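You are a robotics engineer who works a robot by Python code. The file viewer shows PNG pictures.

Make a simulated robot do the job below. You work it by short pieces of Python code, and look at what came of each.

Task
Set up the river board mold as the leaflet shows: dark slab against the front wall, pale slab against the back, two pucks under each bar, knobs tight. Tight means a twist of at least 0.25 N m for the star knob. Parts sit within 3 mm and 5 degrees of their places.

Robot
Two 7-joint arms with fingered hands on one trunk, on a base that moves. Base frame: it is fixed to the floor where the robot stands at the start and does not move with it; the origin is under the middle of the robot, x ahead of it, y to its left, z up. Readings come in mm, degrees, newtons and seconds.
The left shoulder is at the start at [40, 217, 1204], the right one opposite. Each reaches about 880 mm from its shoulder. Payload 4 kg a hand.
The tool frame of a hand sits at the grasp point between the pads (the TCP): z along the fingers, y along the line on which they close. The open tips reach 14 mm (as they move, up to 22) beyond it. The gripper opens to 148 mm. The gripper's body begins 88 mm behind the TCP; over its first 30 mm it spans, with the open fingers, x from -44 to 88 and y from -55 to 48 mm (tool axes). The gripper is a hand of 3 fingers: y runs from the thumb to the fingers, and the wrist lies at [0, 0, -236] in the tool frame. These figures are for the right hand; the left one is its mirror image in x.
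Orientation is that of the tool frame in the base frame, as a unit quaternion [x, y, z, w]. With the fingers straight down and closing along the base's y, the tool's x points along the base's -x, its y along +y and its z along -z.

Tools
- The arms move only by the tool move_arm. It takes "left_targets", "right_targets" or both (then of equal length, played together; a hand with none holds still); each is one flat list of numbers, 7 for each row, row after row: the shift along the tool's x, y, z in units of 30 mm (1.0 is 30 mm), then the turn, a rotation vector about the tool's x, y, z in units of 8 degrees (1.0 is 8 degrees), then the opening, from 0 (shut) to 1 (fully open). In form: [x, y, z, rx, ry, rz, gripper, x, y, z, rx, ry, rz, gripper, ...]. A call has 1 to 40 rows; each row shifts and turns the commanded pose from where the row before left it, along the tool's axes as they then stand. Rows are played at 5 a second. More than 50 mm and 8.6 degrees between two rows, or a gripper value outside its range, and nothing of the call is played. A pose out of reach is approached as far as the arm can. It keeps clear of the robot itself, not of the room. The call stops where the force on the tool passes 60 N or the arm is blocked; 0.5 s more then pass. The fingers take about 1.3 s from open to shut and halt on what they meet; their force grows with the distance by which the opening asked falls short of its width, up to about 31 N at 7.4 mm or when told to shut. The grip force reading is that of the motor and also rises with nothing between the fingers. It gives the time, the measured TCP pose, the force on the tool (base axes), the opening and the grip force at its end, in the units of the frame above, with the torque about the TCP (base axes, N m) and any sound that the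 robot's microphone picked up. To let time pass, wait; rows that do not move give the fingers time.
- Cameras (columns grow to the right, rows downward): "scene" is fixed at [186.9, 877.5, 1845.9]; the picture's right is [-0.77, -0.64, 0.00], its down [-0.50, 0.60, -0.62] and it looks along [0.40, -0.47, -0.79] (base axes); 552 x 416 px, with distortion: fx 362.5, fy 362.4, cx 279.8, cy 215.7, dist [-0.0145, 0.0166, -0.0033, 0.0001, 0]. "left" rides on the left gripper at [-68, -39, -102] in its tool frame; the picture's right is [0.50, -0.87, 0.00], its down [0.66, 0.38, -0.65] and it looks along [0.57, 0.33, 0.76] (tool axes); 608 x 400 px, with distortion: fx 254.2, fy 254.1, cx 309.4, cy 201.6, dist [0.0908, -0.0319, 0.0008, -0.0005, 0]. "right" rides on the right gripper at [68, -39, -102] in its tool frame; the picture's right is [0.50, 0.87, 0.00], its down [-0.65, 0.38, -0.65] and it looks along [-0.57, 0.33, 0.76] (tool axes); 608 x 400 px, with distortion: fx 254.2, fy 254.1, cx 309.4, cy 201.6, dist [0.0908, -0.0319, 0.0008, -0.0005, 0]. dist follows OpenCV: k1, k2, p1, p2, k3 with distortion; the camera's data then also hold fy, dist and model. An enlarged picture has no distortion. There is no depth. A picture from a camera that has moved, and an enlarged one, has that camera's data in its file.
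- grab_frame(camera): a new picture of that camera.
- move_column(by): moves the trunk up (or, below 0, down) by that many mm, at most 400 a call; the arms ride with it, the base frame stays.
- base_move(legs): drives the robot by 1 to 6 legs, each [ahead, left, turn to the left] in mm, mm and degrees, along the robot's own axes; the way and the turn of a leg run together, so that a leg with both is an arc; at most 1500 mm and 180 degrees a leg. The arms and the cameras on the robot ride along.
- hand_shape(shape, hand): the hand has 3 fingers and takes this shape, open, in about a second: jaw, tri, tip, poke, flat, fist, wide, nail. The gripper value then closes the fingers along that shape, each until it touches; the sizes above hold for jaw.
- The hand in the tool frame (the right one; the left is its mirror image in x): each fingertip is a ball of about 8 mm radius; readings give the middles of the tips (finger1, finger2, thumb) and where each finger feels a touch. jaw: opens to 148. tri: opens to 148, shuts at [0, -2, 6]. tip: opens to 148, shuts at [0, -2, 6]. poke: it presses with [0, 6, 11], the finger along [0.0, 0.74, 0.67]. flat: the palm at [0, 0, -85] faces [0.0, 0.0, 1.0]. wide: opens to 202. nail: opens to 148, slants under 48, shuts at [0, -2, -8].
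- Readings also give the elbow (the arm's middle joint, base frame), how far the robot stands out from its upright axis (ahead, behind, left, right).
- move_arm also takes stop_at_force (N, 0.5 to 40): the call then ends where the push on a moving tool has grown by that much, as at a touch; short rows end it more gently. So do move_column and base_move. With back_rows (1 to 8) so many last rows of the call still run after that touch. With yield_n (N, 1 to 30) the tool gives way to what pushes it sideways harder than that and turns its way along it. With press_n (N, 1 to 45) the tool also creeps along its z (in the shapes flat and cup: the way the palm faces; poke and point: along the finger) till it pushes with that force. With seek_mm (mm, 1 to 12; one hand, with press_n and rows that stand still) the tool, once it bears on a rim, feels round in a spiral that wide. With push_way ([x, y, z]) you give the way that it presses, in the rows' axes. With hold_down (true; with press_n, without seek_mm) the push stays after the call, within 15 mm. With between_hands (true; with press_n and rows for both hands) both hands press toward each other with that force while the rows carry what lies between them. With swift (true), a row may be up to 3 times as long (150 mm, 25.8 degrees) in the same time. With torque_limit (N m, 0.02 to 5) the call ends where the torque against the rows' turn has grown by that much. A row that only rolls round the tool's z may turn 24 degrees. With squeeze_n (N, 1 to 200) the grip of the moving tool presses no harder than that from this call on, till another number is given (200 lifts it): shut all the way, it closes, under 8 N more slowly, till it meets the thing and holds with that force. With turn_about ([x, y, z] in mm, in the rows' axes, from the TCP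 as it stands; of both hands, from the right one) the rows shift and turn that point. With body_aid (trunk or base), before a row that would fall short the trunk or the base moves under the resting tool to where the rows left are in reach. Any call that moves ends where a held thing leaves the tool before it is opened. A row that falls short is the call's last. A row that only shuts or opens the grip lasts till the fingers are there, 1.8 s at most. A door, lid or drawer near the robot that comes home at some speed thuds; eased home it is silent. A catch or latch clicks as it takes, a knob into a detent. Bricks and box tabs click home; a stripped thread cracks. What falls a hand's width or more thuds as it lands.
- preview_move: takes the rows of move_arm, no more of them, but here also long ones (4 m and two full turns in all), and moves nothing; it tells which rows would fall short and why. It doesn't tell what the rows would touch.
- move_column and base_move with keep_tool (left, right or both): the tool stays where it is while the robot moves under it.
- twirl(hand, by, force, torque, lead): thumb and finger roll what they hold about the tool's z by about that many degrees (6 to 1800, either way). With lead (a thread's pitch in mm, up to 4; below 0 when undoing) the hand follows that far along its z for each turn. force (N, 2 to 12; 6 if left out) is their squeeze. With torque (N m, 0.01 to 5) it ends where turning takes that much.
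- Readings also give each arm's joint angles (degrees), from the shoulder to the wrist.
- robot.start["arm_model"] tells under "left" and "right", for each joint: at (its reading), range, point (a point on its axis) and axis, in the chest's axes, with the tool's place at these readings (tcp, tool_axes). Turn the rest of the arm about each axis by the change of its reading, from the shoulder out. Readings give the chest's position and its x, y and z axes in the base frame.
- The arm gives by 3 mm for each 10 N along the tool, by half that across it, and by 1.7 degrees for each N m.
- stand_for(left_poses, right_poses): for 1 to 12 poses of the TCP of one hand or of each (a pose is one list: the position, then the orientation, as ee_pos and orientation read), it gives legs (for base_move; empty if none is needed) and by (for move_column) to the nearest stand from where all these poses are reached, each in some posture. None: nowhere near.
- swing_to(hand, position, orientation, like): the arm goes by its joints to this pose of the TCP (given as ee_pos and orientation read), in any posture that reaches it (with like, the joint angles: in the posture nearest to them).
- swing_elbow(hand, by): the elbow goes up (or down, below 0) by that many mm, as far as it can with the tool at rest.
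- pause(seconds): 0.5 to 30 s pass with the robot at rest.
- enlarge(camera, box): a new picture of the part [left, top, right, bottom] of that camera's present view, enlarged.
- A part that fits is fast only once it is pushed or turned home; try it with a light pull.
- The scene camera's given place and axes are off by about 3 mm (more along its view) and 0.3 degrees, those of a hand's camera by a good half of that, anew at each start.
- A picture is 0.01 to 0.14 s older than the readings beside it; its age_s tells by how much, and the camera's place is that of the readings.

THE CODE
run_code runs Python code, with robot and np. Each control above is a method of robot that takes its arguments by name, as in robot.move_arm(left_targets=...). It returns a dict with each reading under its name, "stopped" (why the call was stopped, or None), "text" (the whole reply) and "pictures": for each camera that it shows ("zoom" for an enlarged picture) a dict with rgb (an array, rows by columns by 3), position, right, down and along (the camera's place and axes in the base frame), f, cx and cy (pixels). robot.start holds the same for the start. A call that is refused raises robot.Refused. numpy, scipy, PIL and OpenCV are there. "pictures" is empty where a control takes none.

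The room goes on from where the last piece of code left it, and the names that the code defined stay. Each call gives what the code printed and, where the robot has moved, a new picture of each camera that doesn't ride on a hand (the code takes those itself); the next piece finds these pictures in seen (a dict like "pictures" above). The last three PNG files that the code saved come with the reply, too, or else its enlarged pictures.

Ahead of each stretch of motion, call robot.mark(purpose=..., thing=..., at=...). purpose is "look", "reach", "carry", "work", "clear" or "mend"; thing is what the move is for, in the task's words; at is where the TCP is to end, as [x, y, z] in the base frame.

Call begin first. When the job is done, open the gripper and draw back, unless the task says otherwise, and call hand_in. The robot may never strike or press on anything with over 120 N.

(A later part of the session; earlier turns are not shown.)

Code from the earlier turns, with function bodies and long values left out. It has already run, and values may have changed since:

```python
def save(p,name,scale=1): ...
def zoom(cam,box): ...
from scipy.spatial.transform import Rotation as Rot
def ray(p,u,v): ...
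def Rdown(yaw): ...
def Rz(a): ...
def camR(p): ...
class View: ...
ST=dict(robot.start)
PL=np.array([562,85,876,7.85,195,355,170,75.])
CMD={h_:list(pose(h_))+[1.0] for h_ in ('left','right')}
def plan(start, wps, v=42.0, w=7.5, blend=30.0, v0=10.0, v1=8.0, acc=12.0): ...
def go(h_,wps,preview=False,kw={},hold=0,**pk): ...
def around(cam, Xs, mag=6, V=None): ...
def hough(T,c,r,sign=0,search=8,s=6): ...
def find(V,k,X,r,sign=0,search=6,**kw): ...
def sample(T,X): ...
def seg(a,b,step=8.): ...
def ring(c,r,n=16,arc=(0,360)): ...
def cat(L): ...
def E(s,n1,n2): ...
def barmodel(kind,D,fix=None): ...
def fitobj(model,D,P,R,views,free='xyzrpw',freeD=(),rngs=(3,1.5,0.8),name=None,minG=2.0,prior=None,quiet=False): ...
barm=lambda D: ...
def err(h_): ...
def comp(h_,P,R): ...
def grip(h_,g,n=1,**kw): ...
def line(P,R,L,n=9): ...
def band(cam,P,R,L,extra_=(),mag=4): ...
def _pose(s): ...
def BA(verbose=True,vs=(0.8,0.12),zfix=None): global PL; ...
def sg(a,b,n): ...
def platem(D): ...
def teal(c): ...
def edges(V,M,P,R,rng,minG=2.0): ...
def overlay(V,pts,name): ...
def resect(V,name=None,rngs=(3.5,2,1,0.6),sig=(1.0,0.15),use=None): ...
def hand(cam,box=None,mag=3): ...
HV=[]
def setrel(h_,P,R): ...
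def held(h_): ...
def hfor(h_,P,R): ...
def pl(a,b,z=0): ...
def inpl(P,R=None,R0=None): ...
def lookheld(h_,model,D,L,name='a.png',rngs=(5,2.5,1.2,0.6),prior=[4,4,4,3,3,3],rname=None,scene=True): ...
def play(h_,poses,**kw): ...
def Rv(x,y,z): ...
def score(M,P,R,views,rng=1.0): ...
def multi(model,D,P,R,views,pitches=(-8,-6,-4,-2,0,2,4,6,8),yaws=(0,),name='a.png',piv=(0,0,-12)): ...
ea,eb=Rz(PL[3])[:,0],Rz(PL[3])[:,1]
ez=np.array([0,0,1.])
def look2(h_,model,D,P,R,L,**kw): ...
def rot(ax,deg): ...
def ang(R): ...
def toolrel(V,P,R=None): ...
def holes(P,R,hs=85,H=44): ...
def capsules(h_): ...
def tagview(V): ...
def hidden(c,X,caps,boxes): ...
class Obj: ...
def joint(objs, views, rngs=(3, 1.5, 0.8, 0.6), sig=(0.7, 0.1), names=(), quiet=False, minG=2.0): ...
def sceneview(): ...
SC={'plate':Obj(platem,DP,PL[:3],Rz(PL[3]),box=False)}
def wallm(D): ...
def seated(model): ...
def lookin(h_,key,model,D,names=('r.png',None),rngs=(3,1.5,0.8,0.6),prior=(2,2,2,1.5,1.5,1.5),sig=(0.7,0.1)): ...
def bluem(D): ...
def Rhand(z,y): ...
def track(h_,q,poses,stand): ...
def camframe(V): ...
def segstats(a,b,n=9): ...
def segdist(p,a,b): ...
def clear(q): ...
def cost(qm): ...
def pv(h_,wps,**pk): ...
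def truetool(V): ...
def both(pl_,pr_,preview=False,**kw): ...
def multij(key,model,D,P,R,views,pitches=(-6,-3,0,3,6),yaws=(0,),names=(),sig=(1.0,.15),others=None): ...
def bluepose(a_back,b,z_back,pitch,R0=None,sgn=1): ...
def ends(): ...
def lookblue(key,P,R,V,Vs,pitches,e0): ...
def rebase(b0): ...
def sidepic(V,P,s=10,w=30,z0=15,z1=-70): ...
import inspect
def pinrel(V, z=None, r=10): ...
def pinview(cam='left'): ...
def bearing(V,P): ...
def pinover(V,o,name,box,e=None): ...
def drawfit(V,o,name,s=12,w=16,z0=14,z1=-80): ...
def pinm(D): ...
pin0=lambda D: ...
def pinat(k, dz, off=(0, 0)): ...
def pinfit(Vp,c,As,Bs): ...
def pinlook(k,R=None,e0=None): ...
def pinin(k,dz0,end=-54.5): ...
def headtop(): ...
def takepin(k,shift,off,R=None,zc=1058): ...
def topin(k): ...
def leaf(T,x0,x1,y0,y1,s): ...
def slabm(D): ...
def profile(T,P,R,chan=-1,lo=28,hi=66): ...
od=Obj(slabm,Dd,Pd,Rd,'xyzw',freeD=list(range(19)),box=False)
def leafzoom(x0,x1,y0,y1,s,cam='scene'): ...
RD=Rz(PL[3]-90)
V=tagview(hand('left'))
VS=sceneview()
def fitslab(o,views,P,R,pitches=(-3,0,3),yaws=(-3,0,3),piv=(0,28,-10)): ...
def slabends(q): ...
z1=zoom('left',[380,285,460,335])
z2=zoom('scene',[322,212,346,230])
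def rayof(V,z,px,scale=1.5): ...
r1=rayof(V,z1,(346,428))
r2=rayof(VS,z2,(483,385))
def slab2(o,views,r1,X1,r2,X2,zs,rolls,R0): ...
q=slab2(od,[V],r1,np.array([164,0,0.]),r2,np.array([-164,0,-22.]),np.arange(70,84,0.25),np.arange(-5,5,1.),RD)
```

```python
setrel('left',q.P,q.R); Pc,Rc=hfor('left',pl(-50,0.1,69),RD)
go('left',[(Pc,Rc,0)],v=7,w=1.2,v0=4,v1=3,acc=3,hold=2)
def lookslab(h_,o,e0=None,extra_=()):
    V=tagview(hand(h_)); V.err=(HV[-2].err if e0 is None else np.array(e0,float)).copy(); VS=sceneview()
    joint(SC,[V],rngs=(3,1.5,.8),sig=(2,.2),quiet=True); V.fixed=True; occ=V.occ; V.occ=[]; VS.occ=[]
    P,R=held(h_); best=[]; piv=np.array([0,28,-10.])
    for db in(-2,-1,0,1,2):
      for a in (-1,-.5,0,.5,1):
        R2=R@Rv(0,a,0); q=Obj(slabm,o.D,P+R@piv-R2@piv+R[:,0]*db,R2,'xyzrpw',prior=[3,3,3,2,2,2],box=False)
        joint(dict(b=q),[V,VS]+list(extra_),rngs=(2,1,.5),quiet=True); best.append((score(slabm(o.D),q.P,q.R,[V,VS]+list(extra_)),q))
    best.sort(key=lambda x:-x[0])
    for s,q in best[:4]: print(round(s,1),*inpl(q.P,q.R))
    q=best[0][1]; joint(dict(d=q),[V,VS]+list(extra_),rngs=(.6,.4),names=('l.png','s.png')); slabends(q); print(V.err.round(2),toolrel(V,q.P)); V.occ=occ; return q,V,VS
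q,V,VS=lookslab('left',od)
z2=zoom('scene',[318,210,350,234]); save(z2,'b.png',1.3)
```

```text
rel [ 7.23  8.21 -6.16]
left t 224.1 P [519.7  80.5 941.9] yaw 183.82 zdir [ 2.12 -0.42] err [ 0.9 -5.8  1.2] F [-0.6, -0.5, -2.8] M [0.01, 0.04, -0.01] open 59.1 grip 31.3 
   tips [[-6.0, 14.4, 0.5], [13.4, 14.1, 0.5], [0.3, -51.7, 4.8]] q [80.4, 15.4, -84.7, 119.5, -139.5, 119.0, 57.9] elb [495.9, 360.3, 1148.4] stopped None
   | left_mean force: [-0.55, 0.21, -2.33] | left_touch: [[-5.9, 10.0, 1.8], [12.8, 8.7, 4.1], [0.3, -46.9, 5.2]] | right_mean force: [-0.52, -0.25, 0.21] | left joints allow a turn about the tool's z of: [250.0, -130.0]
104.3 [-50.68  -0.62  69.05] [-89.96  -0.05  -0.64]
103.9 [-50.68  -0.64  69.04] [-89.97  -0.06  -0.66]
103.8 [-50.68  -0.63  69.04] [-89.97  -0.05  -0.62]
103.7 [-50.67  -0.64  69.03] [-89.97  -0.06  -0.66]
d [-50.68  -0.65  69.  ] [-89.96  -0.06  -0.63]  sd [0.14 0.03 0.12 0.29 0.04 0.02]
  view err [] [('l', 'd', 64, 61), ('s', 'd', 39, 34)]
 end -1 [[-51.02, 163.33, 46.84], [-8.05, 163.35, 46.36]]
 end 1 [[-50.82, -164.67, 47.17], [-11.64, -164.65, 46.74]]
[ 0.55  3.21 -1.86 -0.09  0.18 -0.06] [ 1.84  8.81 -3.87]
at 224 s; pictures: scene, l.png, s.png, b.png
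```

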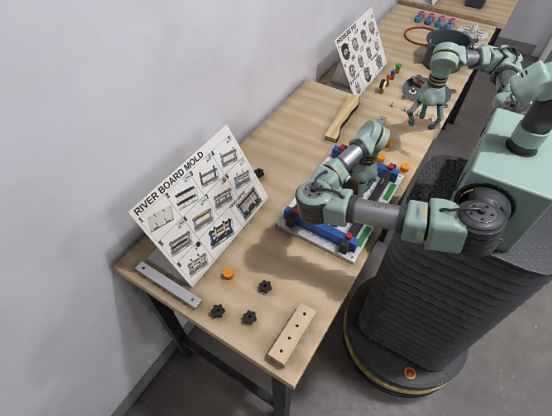

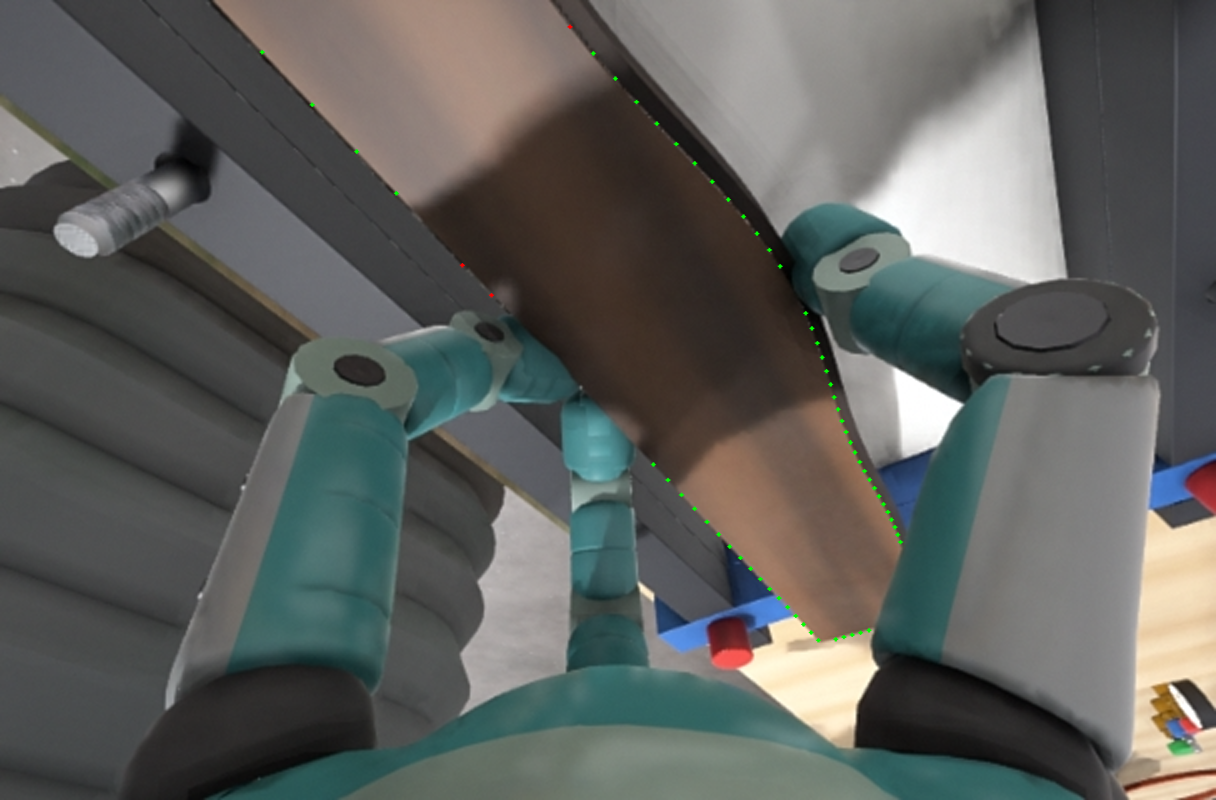

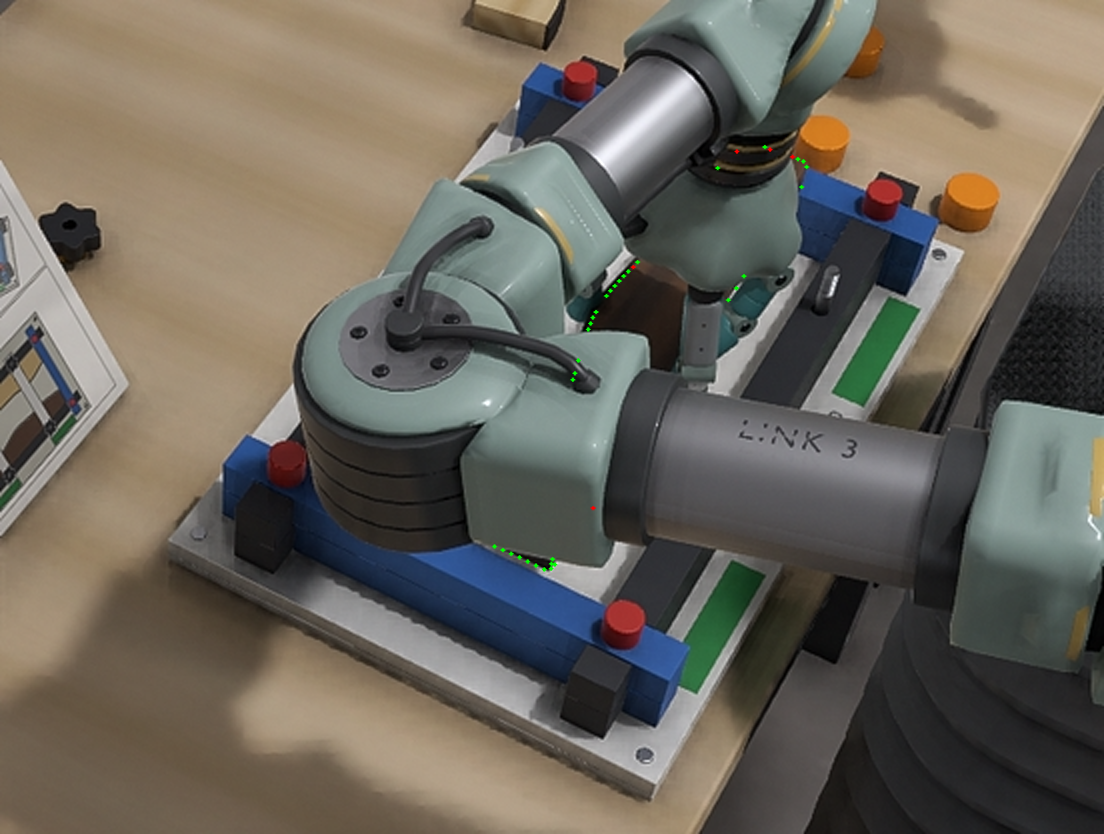

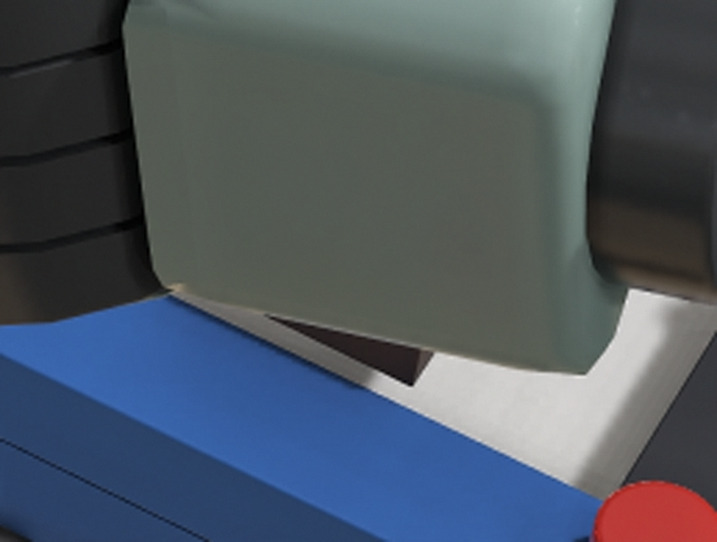

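```python
setrel('left',q.P,q.R); P1,Rc=hfor('left',pl(-50,0.1,67.5),RD); P2,_=hfor('left',pl(-50,0.1,57),RD)
go('left',[(P1,Rc,0),(P2,Rc,0)],v=4,w=1.2,v0=1.5,v1=3,acc=1.5,blend=1,kw=dict(stop_at_force=5))
q,V,VS=lookslab('left',od)
```

```text
rel [ 8.02  8.84 -6.18]
left t 225.7 P [519.9  82.7 928. ] yaw 183.98 zdir [ 2.92 -0.06] err [ 0.5 -4.4 -0.8] F [-0.2, 0.0, -1.9] M [0.01, 0.01, -0.01] open 59.0 grip 30.7 
   tips [[-6.0, 14.4, 0.5], [13.4, 14.1, 0.5], [0.3, -51.7, 4.8]] q [79.5, 15.7, -86.2, 119.6, -141.3, 118.1, 58.3] elb [494.8, 366.1, 1143.4] stopped None
   | left_touch: [[-6.4, 9.2, 2.5], [13.2, 9.4, 3.8], [-0.9, -47.3, 5.1]] | left joints allow a turn about the tool's z of: [250.0, -130.0]
95.8 [-48.66   0.86  56.68] [-90.22   0.08  -0.84]
95.7 [-48.66   0.94  56.65] [-90.22   0.09  -0.75]
95.6 [-48.66   0.89  56.66] [-90.22   0.08  -0.82]
95.6 [-48.66   0.85  56.68] [-90.22   0.1   -0.87]
d [-48.64   0.71  56.74] [-90.22   0.07  -1.07]  sd [0.23 0.04 0.14 0.36 0.06 0.03]
  view err [] [('l', 'd', 64, 61), ('s', 'd', 34, 27)]
 end -1 [[-48.41, 164.74, 34.95], [-5.45, 164.57, 34.15]]
 end 1 [[-49.68, -163.26, 34.54], [-10.51, -163.41, 33.81]]
[ 0.99  2.36 -3.71 -0.05  0.07  0.07] [ 2.71  8.64 -3.97]
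at 226 s; pictures: scene, l.png, s.png
```

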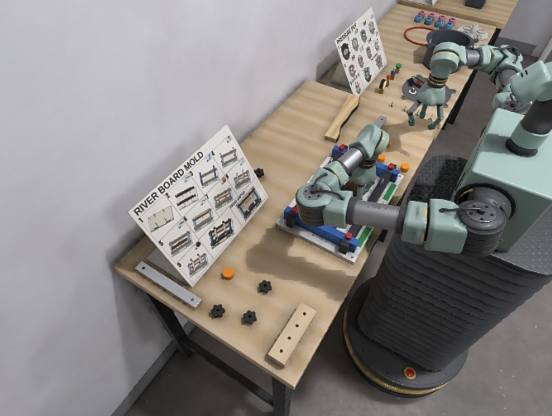

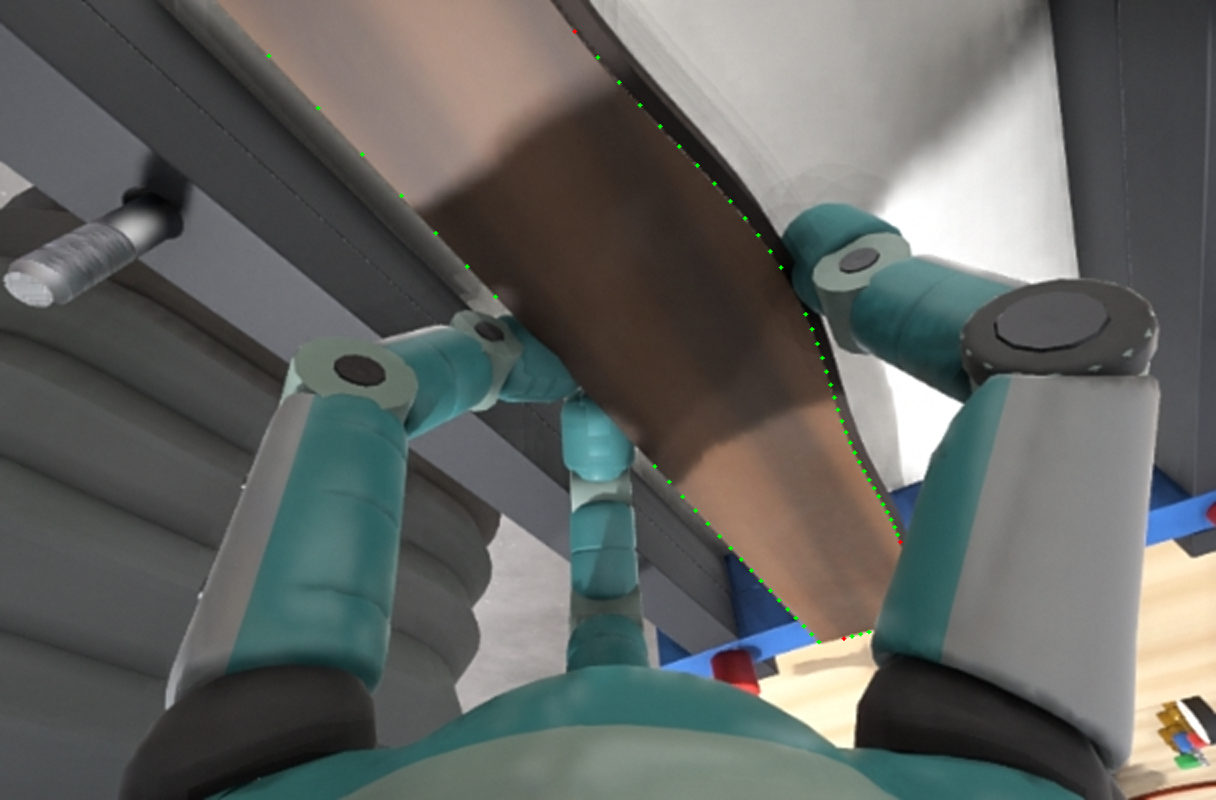

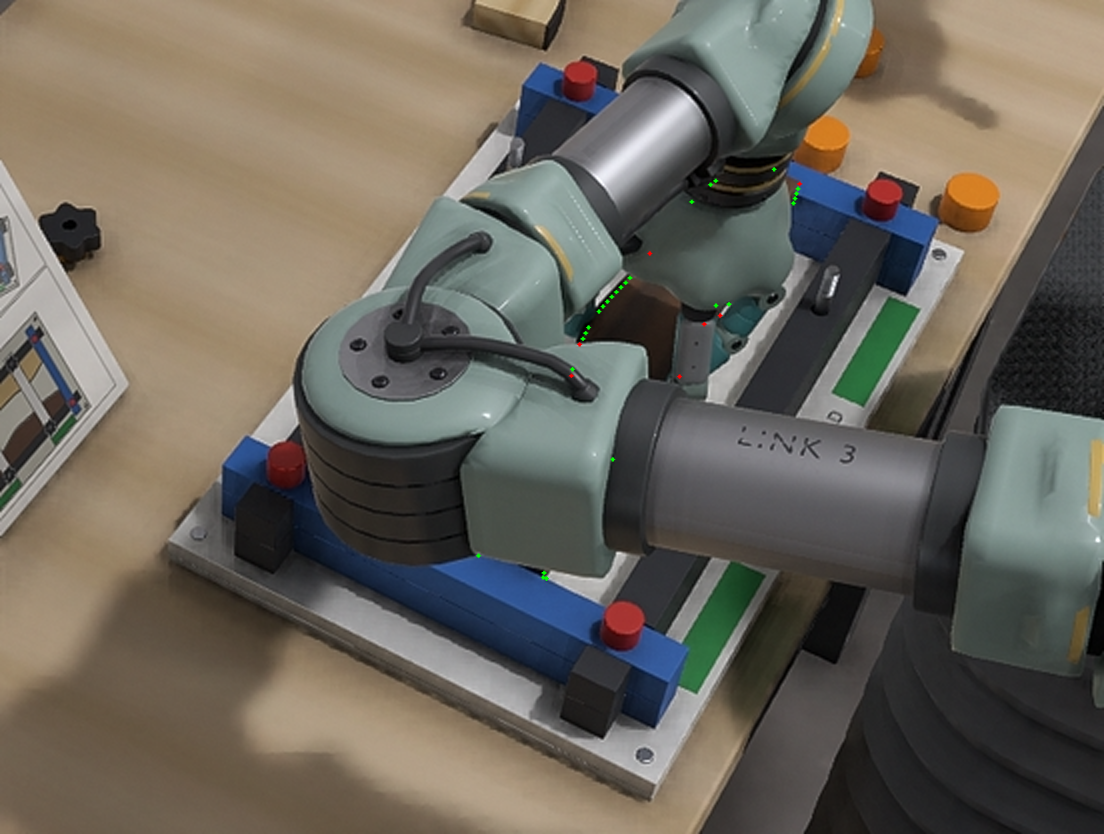

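```python
P2b=P2-eb*0.8-ea*1.0; P3=P2b-ez*35.5
go('left',[(P2b-ez*3,Rc,0),(P3,Rc,0)],v=5,v0=3,v1=2,acc=1.5,blend=1,kw=dict(stop_at_force=6))
q,V,VS=lookslab('left',od)
```

```text
left t 227.7 P [518.6  81.6 895.7] yaw 183.98 zdir [ 3.   -0.14] err [ 0.1 -4.6  2.4] F [-0.8, 0.0, -0.5] M [0.01, 0.09, 0.0] open 59.0 grip 31.0 
   tips [[-6.0, 14.4, 0.5], [13.4, 14.1, 0.5], [0.3, -51.7, 4.8]] q [75.3, 15.6, -88.1, 118.7, -145.6, 116.6, 58.2] elb [491.9, 362.6, 1116.0] stopped None
   | left_touch: [[-6.2, 9.6, 0.9], [13.1, 9.5, 4.7], [-0.4, -48.0, 5.1]] | left joints allow a turn about the tool's z of: [260.0, -130.0]
96.4 [-50.58  -1.74  23.58] [-90.36   0.49  -3.57]
95.9 [-50.58  -1.67  23.58] [-90.36   0.49  -3.36]
95.6 [-50.58  -1.64  23.57] [-90.37   0.51  -3.23]
94.5 [-50.87   0.01  22.94] [-90.17   0.02  -1.34]
d [-50.47  -1.97  23.79] [-90.35   0.47  -4.87]  sd [0.16 0.05 0.15 0.45 0.05 0.03]
  view err [] [('l', 'd', 62, 61), ('s', 'd', 32, 24)]
 end -1 [[-51.32, 162.22, 3.22], [-8.5, 161.98, -0.42]]
 end 1 [[-53.35, -165.77, 0.52], [-14.32, -165.98, -2.8]]
[-0.6   2.7  -4.52 -0.39  0.02 -0.05] [ 4.67  8.06 -4.78]
at 228 s; pictures: scene, l.png, s.png
```

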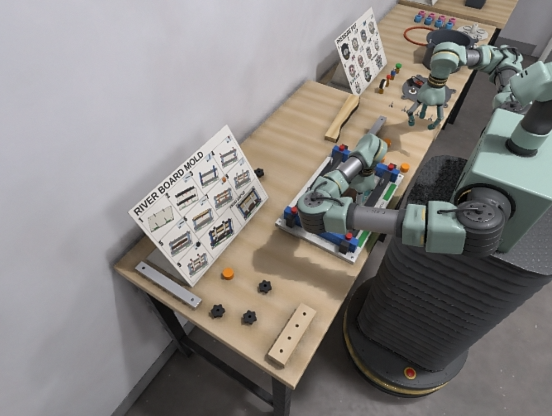

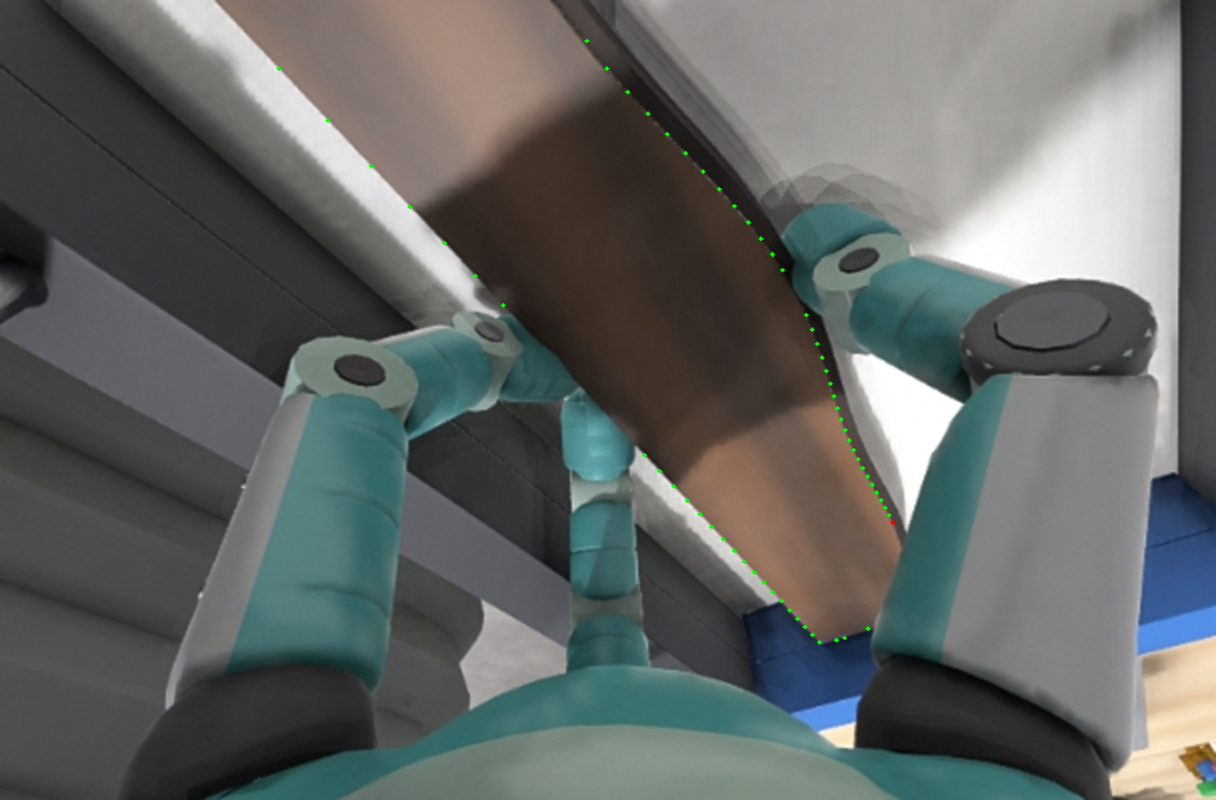

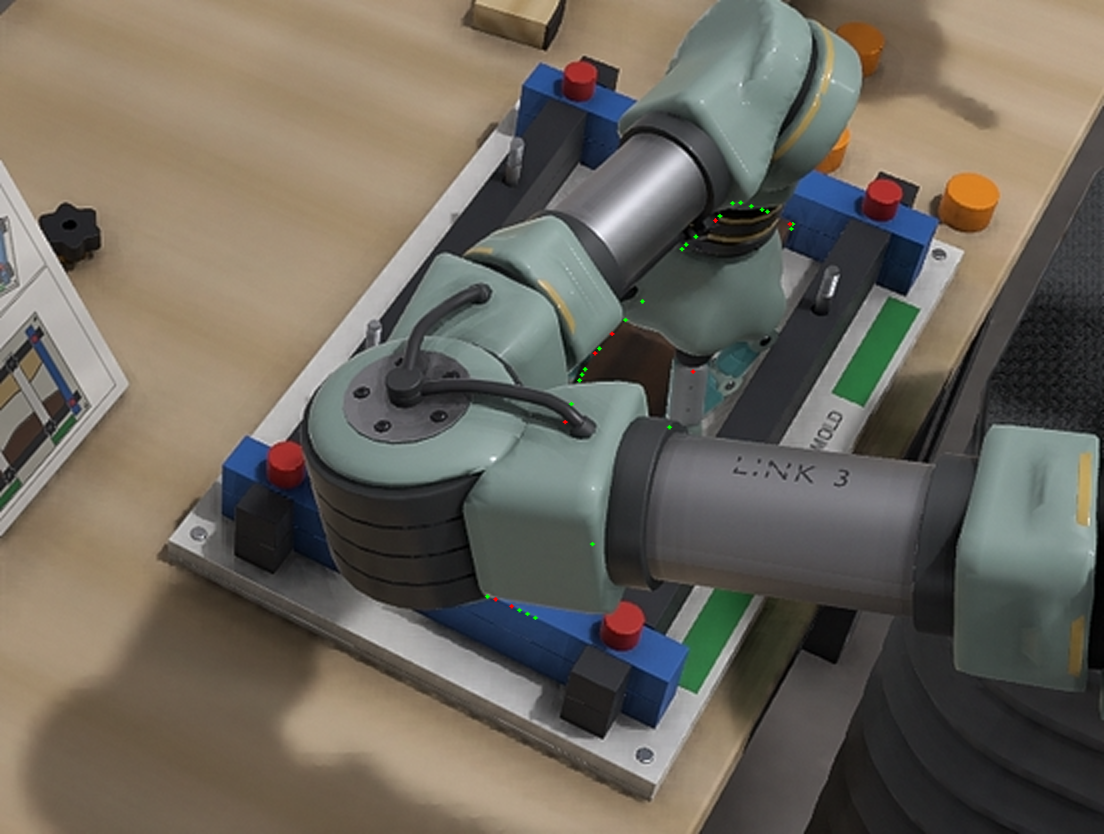

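```python
robot.mark(purpose='reach',thing='dark slab',at=list(pl(-20,0,36).round()))
P0,R0,_=CMD['left']; pt,Rt=truetool(V); off=pt-P0; print('off',off)
P1=P0+ea*5.5; Rl=Rdown(PL[3]+180)
T1=pl(-50+30,-2.7,22+14)-off   # touching pose
poses=[[P1,R0,88/148]]*2+plan([P1,R0,88/148],[(P1+ez*26,None,88/148),(T1+ez*7,Rl,14/148)],v=14,v0=6,v1=6,acc=5,blend=4)+[[T1+ez*6,Rl,14/148]]
print(len(poses),[(inpl(p[0]+off,np.eye(3))[0].round().tolist(),round(p[2]*148)) for p in poses])
play('left',poses)
play('left',[[T1+ez*d,Rl,14/148] for d in (4,2,0,-2,-4)],stop_at_force=4)
print(ST['text'][-600:])
```

```text
off [ 0.13480591 -4.64851186  3.64678951]
10 [([-36.0, 2.0, 19.0], 88), ([-36.0, 2.0, 19.0], 88), ([-36.0, 2.0, 25.0], 88), ([-36.0, 2.0, 35.0], 88), ([-36.0, 2.0, 45.0], 85), ([-31.0, 0.0, 45.0], 63), ([-26.0, -1.0, 44.0], 41), ([-22.0, -2.0, 43.0], 23), ([-20.0, -3.0, 43.0], 14), ([-20.0, -3.0, 42.0], 14)]
left t 230.3 P [542.7  80.2 915.6] yaw 187.54 zdir [ 0.17 -0.15] err [ 1.8 -4.3 -0.4] F [-0.4, 0.3, 0.2] M [0.0, 0.04, 0.01] open 13.8 grip 0.2 
   tips [[-7.9, 4.1, 3.9], [8.2, 4.1, 2.9], [0.2, -11.9, 3.5]] q [77.8, 14.6, -85.5, 112.1, -140.6, 117.7, 55.7] elb [495.4, 354.9, 1130.7] stopped None
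   | left joints allow a turn about the tool's z of: [250.0, -130.0]
left t 231.3 P [543.1  80.2 915.3] yaw 187.38 zdir [ 0.09 -0.08] err [ 2.2 -4.3  0. ] F [-0.1, 0.6, 1.1] M [0.0, -0.01, 0.0] open 14.6 grip 0.1 
   tips [[-12.8, 8.0, 6.0], [12.6, 8.0, 6.6], [-0.6, -15.1, 6.0]] q [77.8, 14.6, -85.5, 112.0, -140.5, 117.6, 55.6] elb [495.4, 354.9, 1130.7] stopped stopped in row 3 (left hand): the force on the tool changed by as much as was asked; the commanded pose now lies on the row's line, as far along as the tool got
   | left_touch: [[-10.7, 7.8, 15.3], -, -] | left joints allow a turn about the tool's z of: [250.0, -130.0] | stopped in row 3 (left hand): the force on the tool changed by as much as was asked; the commanded pose now lies on the row's line, as far along as the tool got
 -36.2, 6.1]]
right_joint angles: [67.9, 80.2, -51.1, 139.6, -126.5, 130.2, -32.0]
right_elbow: [359.1, -525.1, 1192.4]
left joints allow a turn about the tool's z of: [250.0, -130.0]
trunk travel left (down, up): [-376.0, 130.0]
robot x, y, heading: [147.6, 21.7, 8.8]
stands out: [472.0, 276.0, 335.0, 645.0]
chest position: [153.6, 19.5, 1205.3]
chest axes: [[0.9888, 0.1495, -0.0037], [-0.1495, 0.9888, 0.0017], [0.0039, -0.0011, 1.0]]
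stopped in row 3 (left hand): the force on the tool changed by as much as was asked; the commanded pose now lies on the row's line, as far along as the tool got
at 231 s; pictures: scene
```

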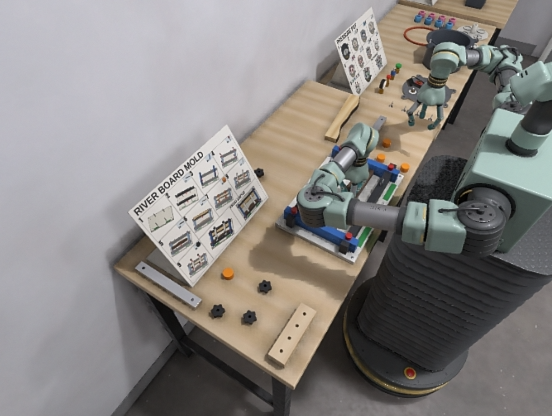

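```python
def flatslab(h_,o,P,R,e0=None,scene=True):
    V=tagview(hand(h_)); V.err=(HV[-2].err if e0 is None else np.array(e0,float)).copy()
    joint(SC,[V],rngs=(3,1.5,.8),sig=(2,.2),quiet=True); views=[V]+([sceneview()] if scene else []); best=[]
    V.fixed=True
    for da in(-4,0,4):
      for w_ in (-1,0,1):
        q=Obj(slabm,o.D,P+R[:,1]*da,R@Rz(w_),'xyw',prior=[2,5,3,2,2,2],box=False)
        joint(dict(b=q),views,rngs=(3,1.5,.8),quiet=True); best.append((score(slabm(o.D),q.P,q.R,views),q))
    q=max(best,key=lambda x:x[0])[1]; V.fixed=False
    joint(dict(SC,d=q),views,rngs=(1,.6),sig=(2,.2),names=('l.png',)); slabends(q); print('tool',inpl(*truetool(V))[0]); return q,V
q,V=flatslab('left',od,pl(-50,0,22),RD,e0=[.5,2.5,-2.5,-.2,.1,0])
```

```text
d [-44.4    1.29  22.  ] [-89.87   0.     0.  ]  sd [0.24 0.08 0.05]
  view err [[1.11, 2.65, -2.68, -0.32, 0.16, -0.04]] [('l', 'back', 51, 47), ('l', 'front', 39, 27), ('l', 'blueR', 32, 23), ('l', 'd', 29, 18), ('s', 'plate', 64, 55), ('s', 'back', 30, 25), ('s', 'front', 118, 94), ('s', 'blueL', 78, 43), ('s', 'blueR', 59, 50), ('s', 'd', 27, 17)]
 end -1 [[-44.77, 165.29, 0.0], [-1.8, 165.39, 0.0]]
 end 1 [[-44.03, -162.7, 0.0], [-4.85, -162.62, 0.0]]
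tool [-18.35  -3.47  39.39]
at 231 s; pictures: l.png
```

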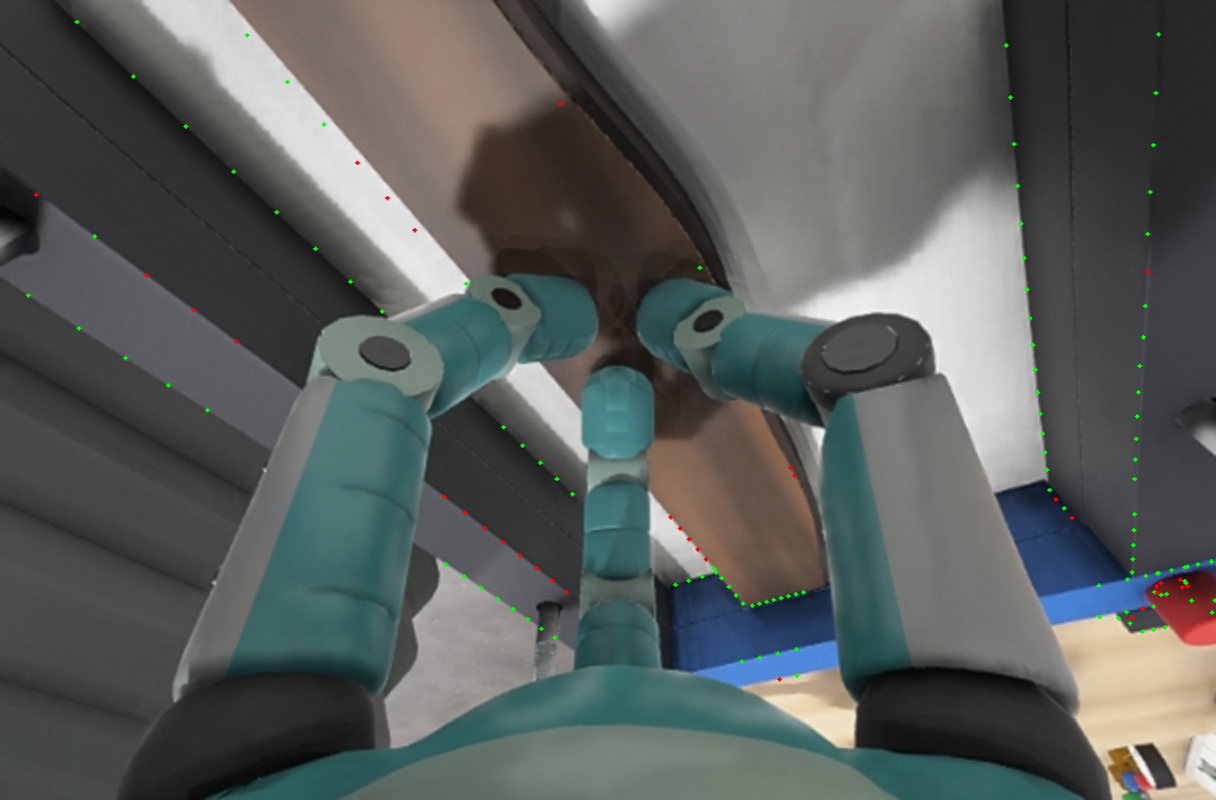

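```python
def flatfit(V,o,P,R,das=(-8,-4,0,4,8),ws=(-3,-2,-1,0,1,2,3),free='xyw',views=None):
    best=[]; V.fixed=True; occ=V.occ; V.occ=[]; views=views or [V]
    for da in das:
      for w_ in ws:
        q=Obj(slabm,o.D,P+R[:,1]*da,R@Rz(w_),free,prior=[2,5,3,2,2,2],box=False)
        joint(dict(b=q),views,rngs=(3,1.5,.8),quiet=True); best.append((score(slabm(o.D),q.P,q.R,views),q))
    best.sort(key=lambda x:-x[0])
    for s,q in best[:4]: print(round(s,1),*inpl(q.P,q.R))
    q=best[0][1]; joint(dict(d=q),views,rngs=(1,.6),names=('l.png',)); slabends(q); V.occ=occ; return q
q=flatfit(V,od,pl(-44,0,22),RD)
q=flatfit(V,od,q.P,q.R,(0,),(0,),free='xyzrpw')
```

```text
66.7 [-43.02   1.54  22.  ] [-90.32   0.     0.  ]
66.7 [-43.03   1.53  22.  ] [-90.32   0.     0.  ]
66.6 [-43.04   1.52  22.  ] [-90.32   0.     0.  ]
43.0 [-40.85   1.8   22.  ] [-91.5   0.    0. ]
d [-43.04   1.51  22.  ] [-90.32   0.     0.  ]  sd [0.15 0.05 0.03]
  view err [] [('l', 'd', 70, 51)]
 end -1 [[-42.13, 165.5, 0.0], [0.84, 165.27, 0.0]]
 end 1 [[-43.95, -162.49, 0.0], [-4.77, -162.71, 0.0]]
68.3 [-42.95   2.37  22.35] [-90.29  -0.11  -0.52]
d [-42.94   2.44  22.38] [-90.29  -0.1   -0.5 ]  sd [0.51 0.12 0.25 0.45 0.16 0.08]
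  view err [] [('l', 'd', 71, 67)]
 end -1 [[-42.31, 166.4, 0.08], [0.66, 166.18, -0.29]]
 end 1 [[-43.96, -161.6, 0.67], [-4.79, -161.79, 0.33]]
at 231 s; pictures: l.png
```

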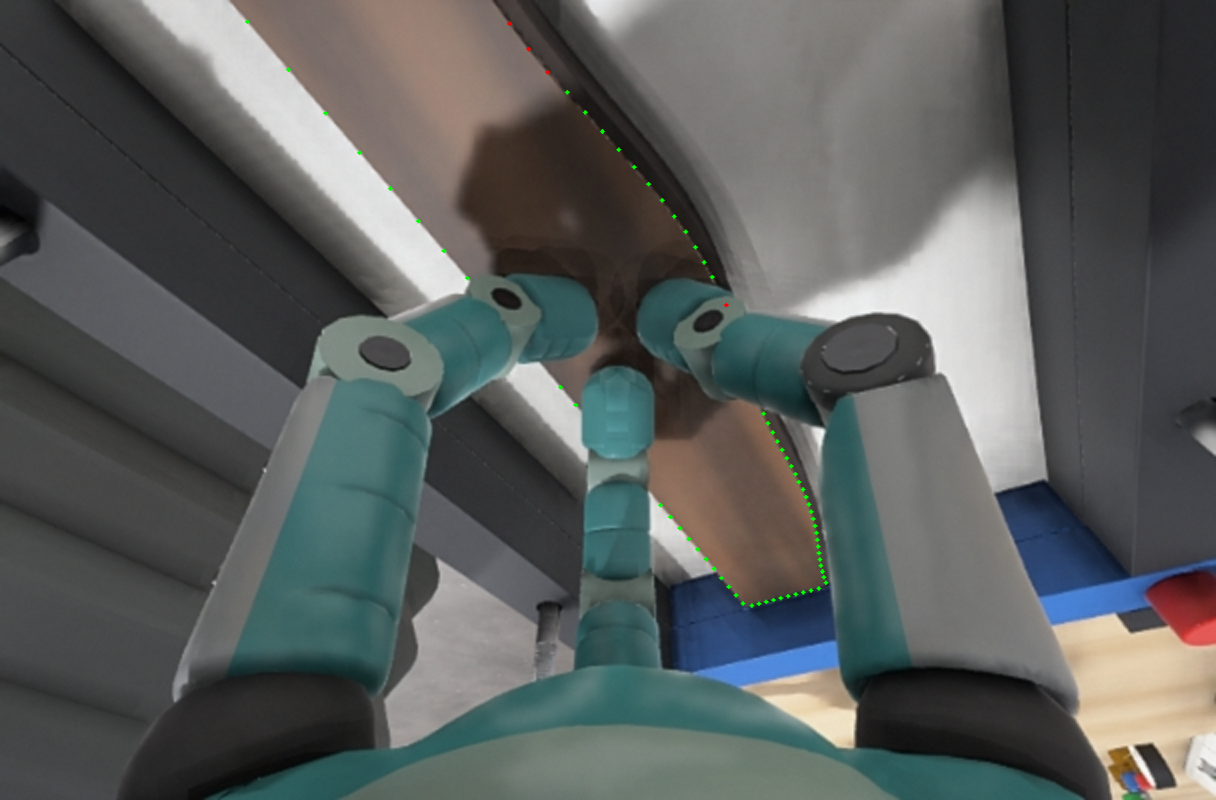

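```python
robot.mark(purpose='work',thing='dark slab',at=list(pl(-61,-3,38).round()))
P0,R0,g=CMD['left']
poses=[[P0,R0,g]]*2+plan([P0,R0,g],[(P0-ea*44.5-eb*0.5,None,None)],v=6,v0=2.5,v1=2,acc=1.5)+[[P0-ea*44.5-eb*0.5,R0,g]]
r=play('left',poses,press_n=7)
V=tagview(hand('left')); V.err=HV[-2].err.copy(); joint(SC,[V],rngs=(3,1.5,.8),sig=(2,.2),quiet=True); print('tool',inpl(*truetool(V))[0])
q=flatfit(V,od,pl(-80,0,22),RD,das=(-4,0,4,8),ws=(-2,-1,0,1,2))
```

```text
left t 234.6 P [499.1  72.1 912.8] yaw 187.54 zdir [ 0.41 -0.05] err [ 2.2 -5.8  0. ] F [3.5, 0.3, 2.5] M [-0.01, 0.06, 0.08] open 12.1 grip 0.1 
   tips [[-13.4, 5.9, 6.1], [12.9, 6.7, 6.5], [-0.2, -14.2, 6.0]] q [76.4, 14.1, -86.1, 120.4, -142.6, 119.8, 63.2] elb [492.3, 351.2, 1121.4] stopped None
   | left_touch: [[-27.7, 24.1, -9.3], [27.3, 23.5, -9.2], [-2.3, -17.0, 13.0]] | left joints allow a turn about the tool's z of: [260.0, -130.0]
tool [-61.4   -5.22  36.51]
32.2 [-84.5  -0.3  22. ] [-89.77   0.     0.  ]
32.2 [-84.5   -0.28  22.  ] [-89.78   0.     0.  ]
32.2 [-84.5   -0.29  22.  ] [-89.77   0.     0.  ]
32.2 [-84.51  -0.29  22.  ] [-89.77   0.     0.  ]
d [-84.5   -0.31  22.  ] [-89.77   0.     0.  ]  sd [0.16 0.05 0.03]
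  view err [] [('l', 'd', 33, 32)]
 end -1 [[-85.16, 163.69, 0.0], [-42.18, 163.86, 0.0]]
 end 1 [[-83.85, -164.31, 0.0], [-44.68, -164.15, 0.0]]
at 235 s; pictures: scene, l.png
```

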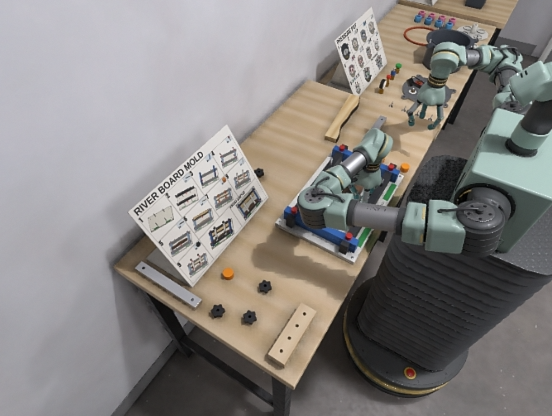

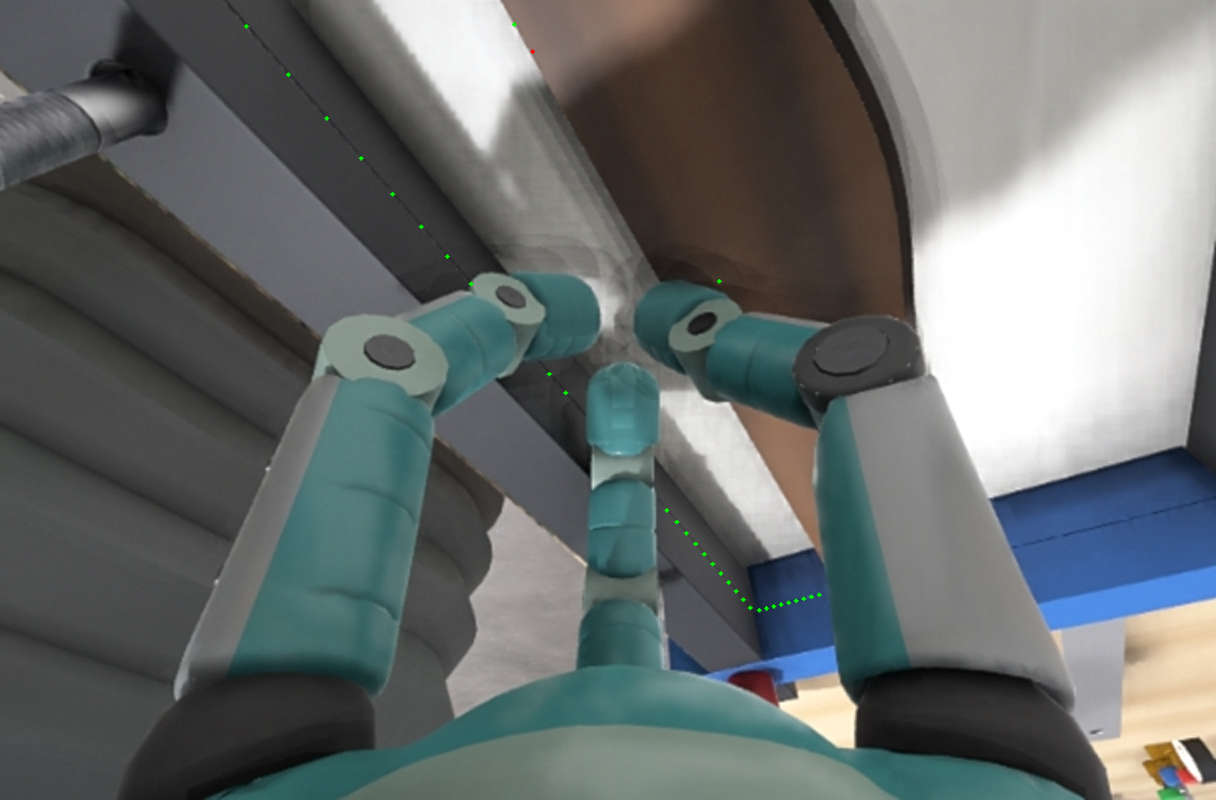

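```python
q=flatfit(V,od,pl(-47,0,22),RD,das=(-6,-3,0,3,6),ws=(-2,-1,0,1,2))
```

```text
37.2 [-43.98   0.05  22.  ] [-90.34   0.     0.  ]
36.1 [-43.96   0.02  22.  ] [-90.35   0.     0.  ]
36.1 [-43.96  -0.04  22.  ] [-90.36   0.     0.  ]
35.4 [-44.12   0.66  22.  ] [-90.22   0.     0.  ]
d [-43.99   0.12  22.  ] [-90.35   0.     0.  ]  sd [0.4  0.05 0.04]
  view err [] [('l', 'd', 38, 37)]
 end -1 [[-43.0, 164.11, 0.0], [-0.03, 163.85, 0.0]]
 end 1 [[-44.98, -163.88, 0.0], [-5.8, -164.12, 0.0]]
at 235 s; pictures: l.png
```

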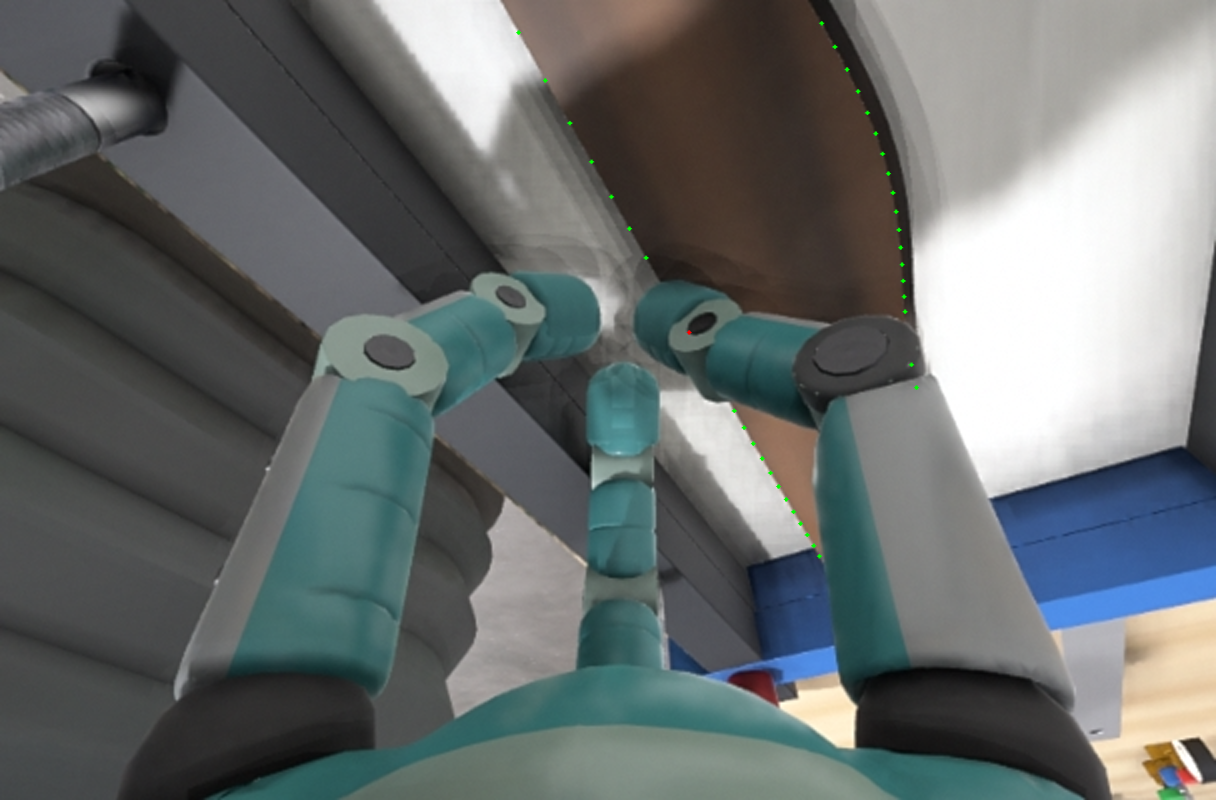

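```python
p=robot.grab_frame(camera='left')['pictures']['left']
Rc=camR(dict(right=[.5003,-.8659,0],down=[.6541,.3782,-.6551],along=[.5673,.3275,.7555]))
pc=dict(p,position=np.array([-68,-39,-102.]),right=Rc[:,0],down=Rc[:,1],along=Rc[:,2])
def onx(px,w):
    o_,d=ray(pc,px[0]/2,px[1]/2); return (o_+d*(-w-o_[0])/d[0]).round(1)
for nm,a,b in [('r14',(703,322),(852,350)),('r24.7',(743,305),(905,338)),('r31',(772,293),(955,330)),('r52',(858,259),(1051,318)),('r62',(905,238),(1082,318))]:
    print(nm,onx(a,9),onx(b,11))
```

```text
r14 [ -9.  -25.5  -9. ] [-11.  -47.  -37.3]
r24.7 [ -9.  -34.3  -9.7] [-11.  -53.7 -39.2]
r31 [ -9.  -40.2 -10.2] [-11.  -59.  -41.4]
r52 [ -9.  -55.8 -12.2] [-11.  -67.7 -45.5]
r62 [ -9.  -63.7 -12.5] [-11.  -69.8 -47.3]
at 235 s; pictures: none, as the robot has not moved
```

```python
robot.mark(purpose='mend',thing='dark slab',at=list(pl(33,-3,22).round()))
P0,R0,g=CMD['left']; pt,Rt=truetool(V); off=pt-P0; print(off)
Rt6=rot(eb,-6)@Rdown(PL[3]+180.3); print('z',Rt6[:,2])
A=pl(32.5,-2.0,22)-off
go('left',[(P0+ez*14+ea*8,None,None),(A+ez*29,Rt6,None),(A,Rt6,None)],v=22,v0=6,v1=4,acc=7,blend=12)
V=tagview(hand('left')); V.err=HV[-2].err.copy(); joint(SC,[V],rngs=(3,1.5,.8),sig=(2,.2),quiet=True); print('tool',inpl(*truetool(V))[0]); save(V.full,'l.png',1.5)
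```

```text
[ 3.48579939 -6.22253603  1.33038052]
z [ 0.10351878  0.01449348 -0.9945219 ]
left t 237.0 P [590.8  89.5 899.5] yaw 187.89 zdir [5.8  0.56] err [ 1.4 -4.6  1.2] F [1.0, 1.0, 3.3] M [-0.03, 0.09, -0.01] open 15.0 grip 0.0 
   tips [[-12.9, 7.4, 5.9], [11.6, 6.5, 4.7], [-0.3, -15.2, 5.7]] q [78.1, 15.2, -88.1, 106.3, -143.9, 111.9, 53.3] elb [494.8, 360.3, 1132.4] stopped None
   | left_touch: [[-25.8, 22.0, -3.4], [26.0, 20.5, -2.5], -] | left joints allow a turn about the tool's z of: [250.0, -130.0]
tool [31.28 -2.15 23.42]
at 237 s; pictures: scene, l.png
```

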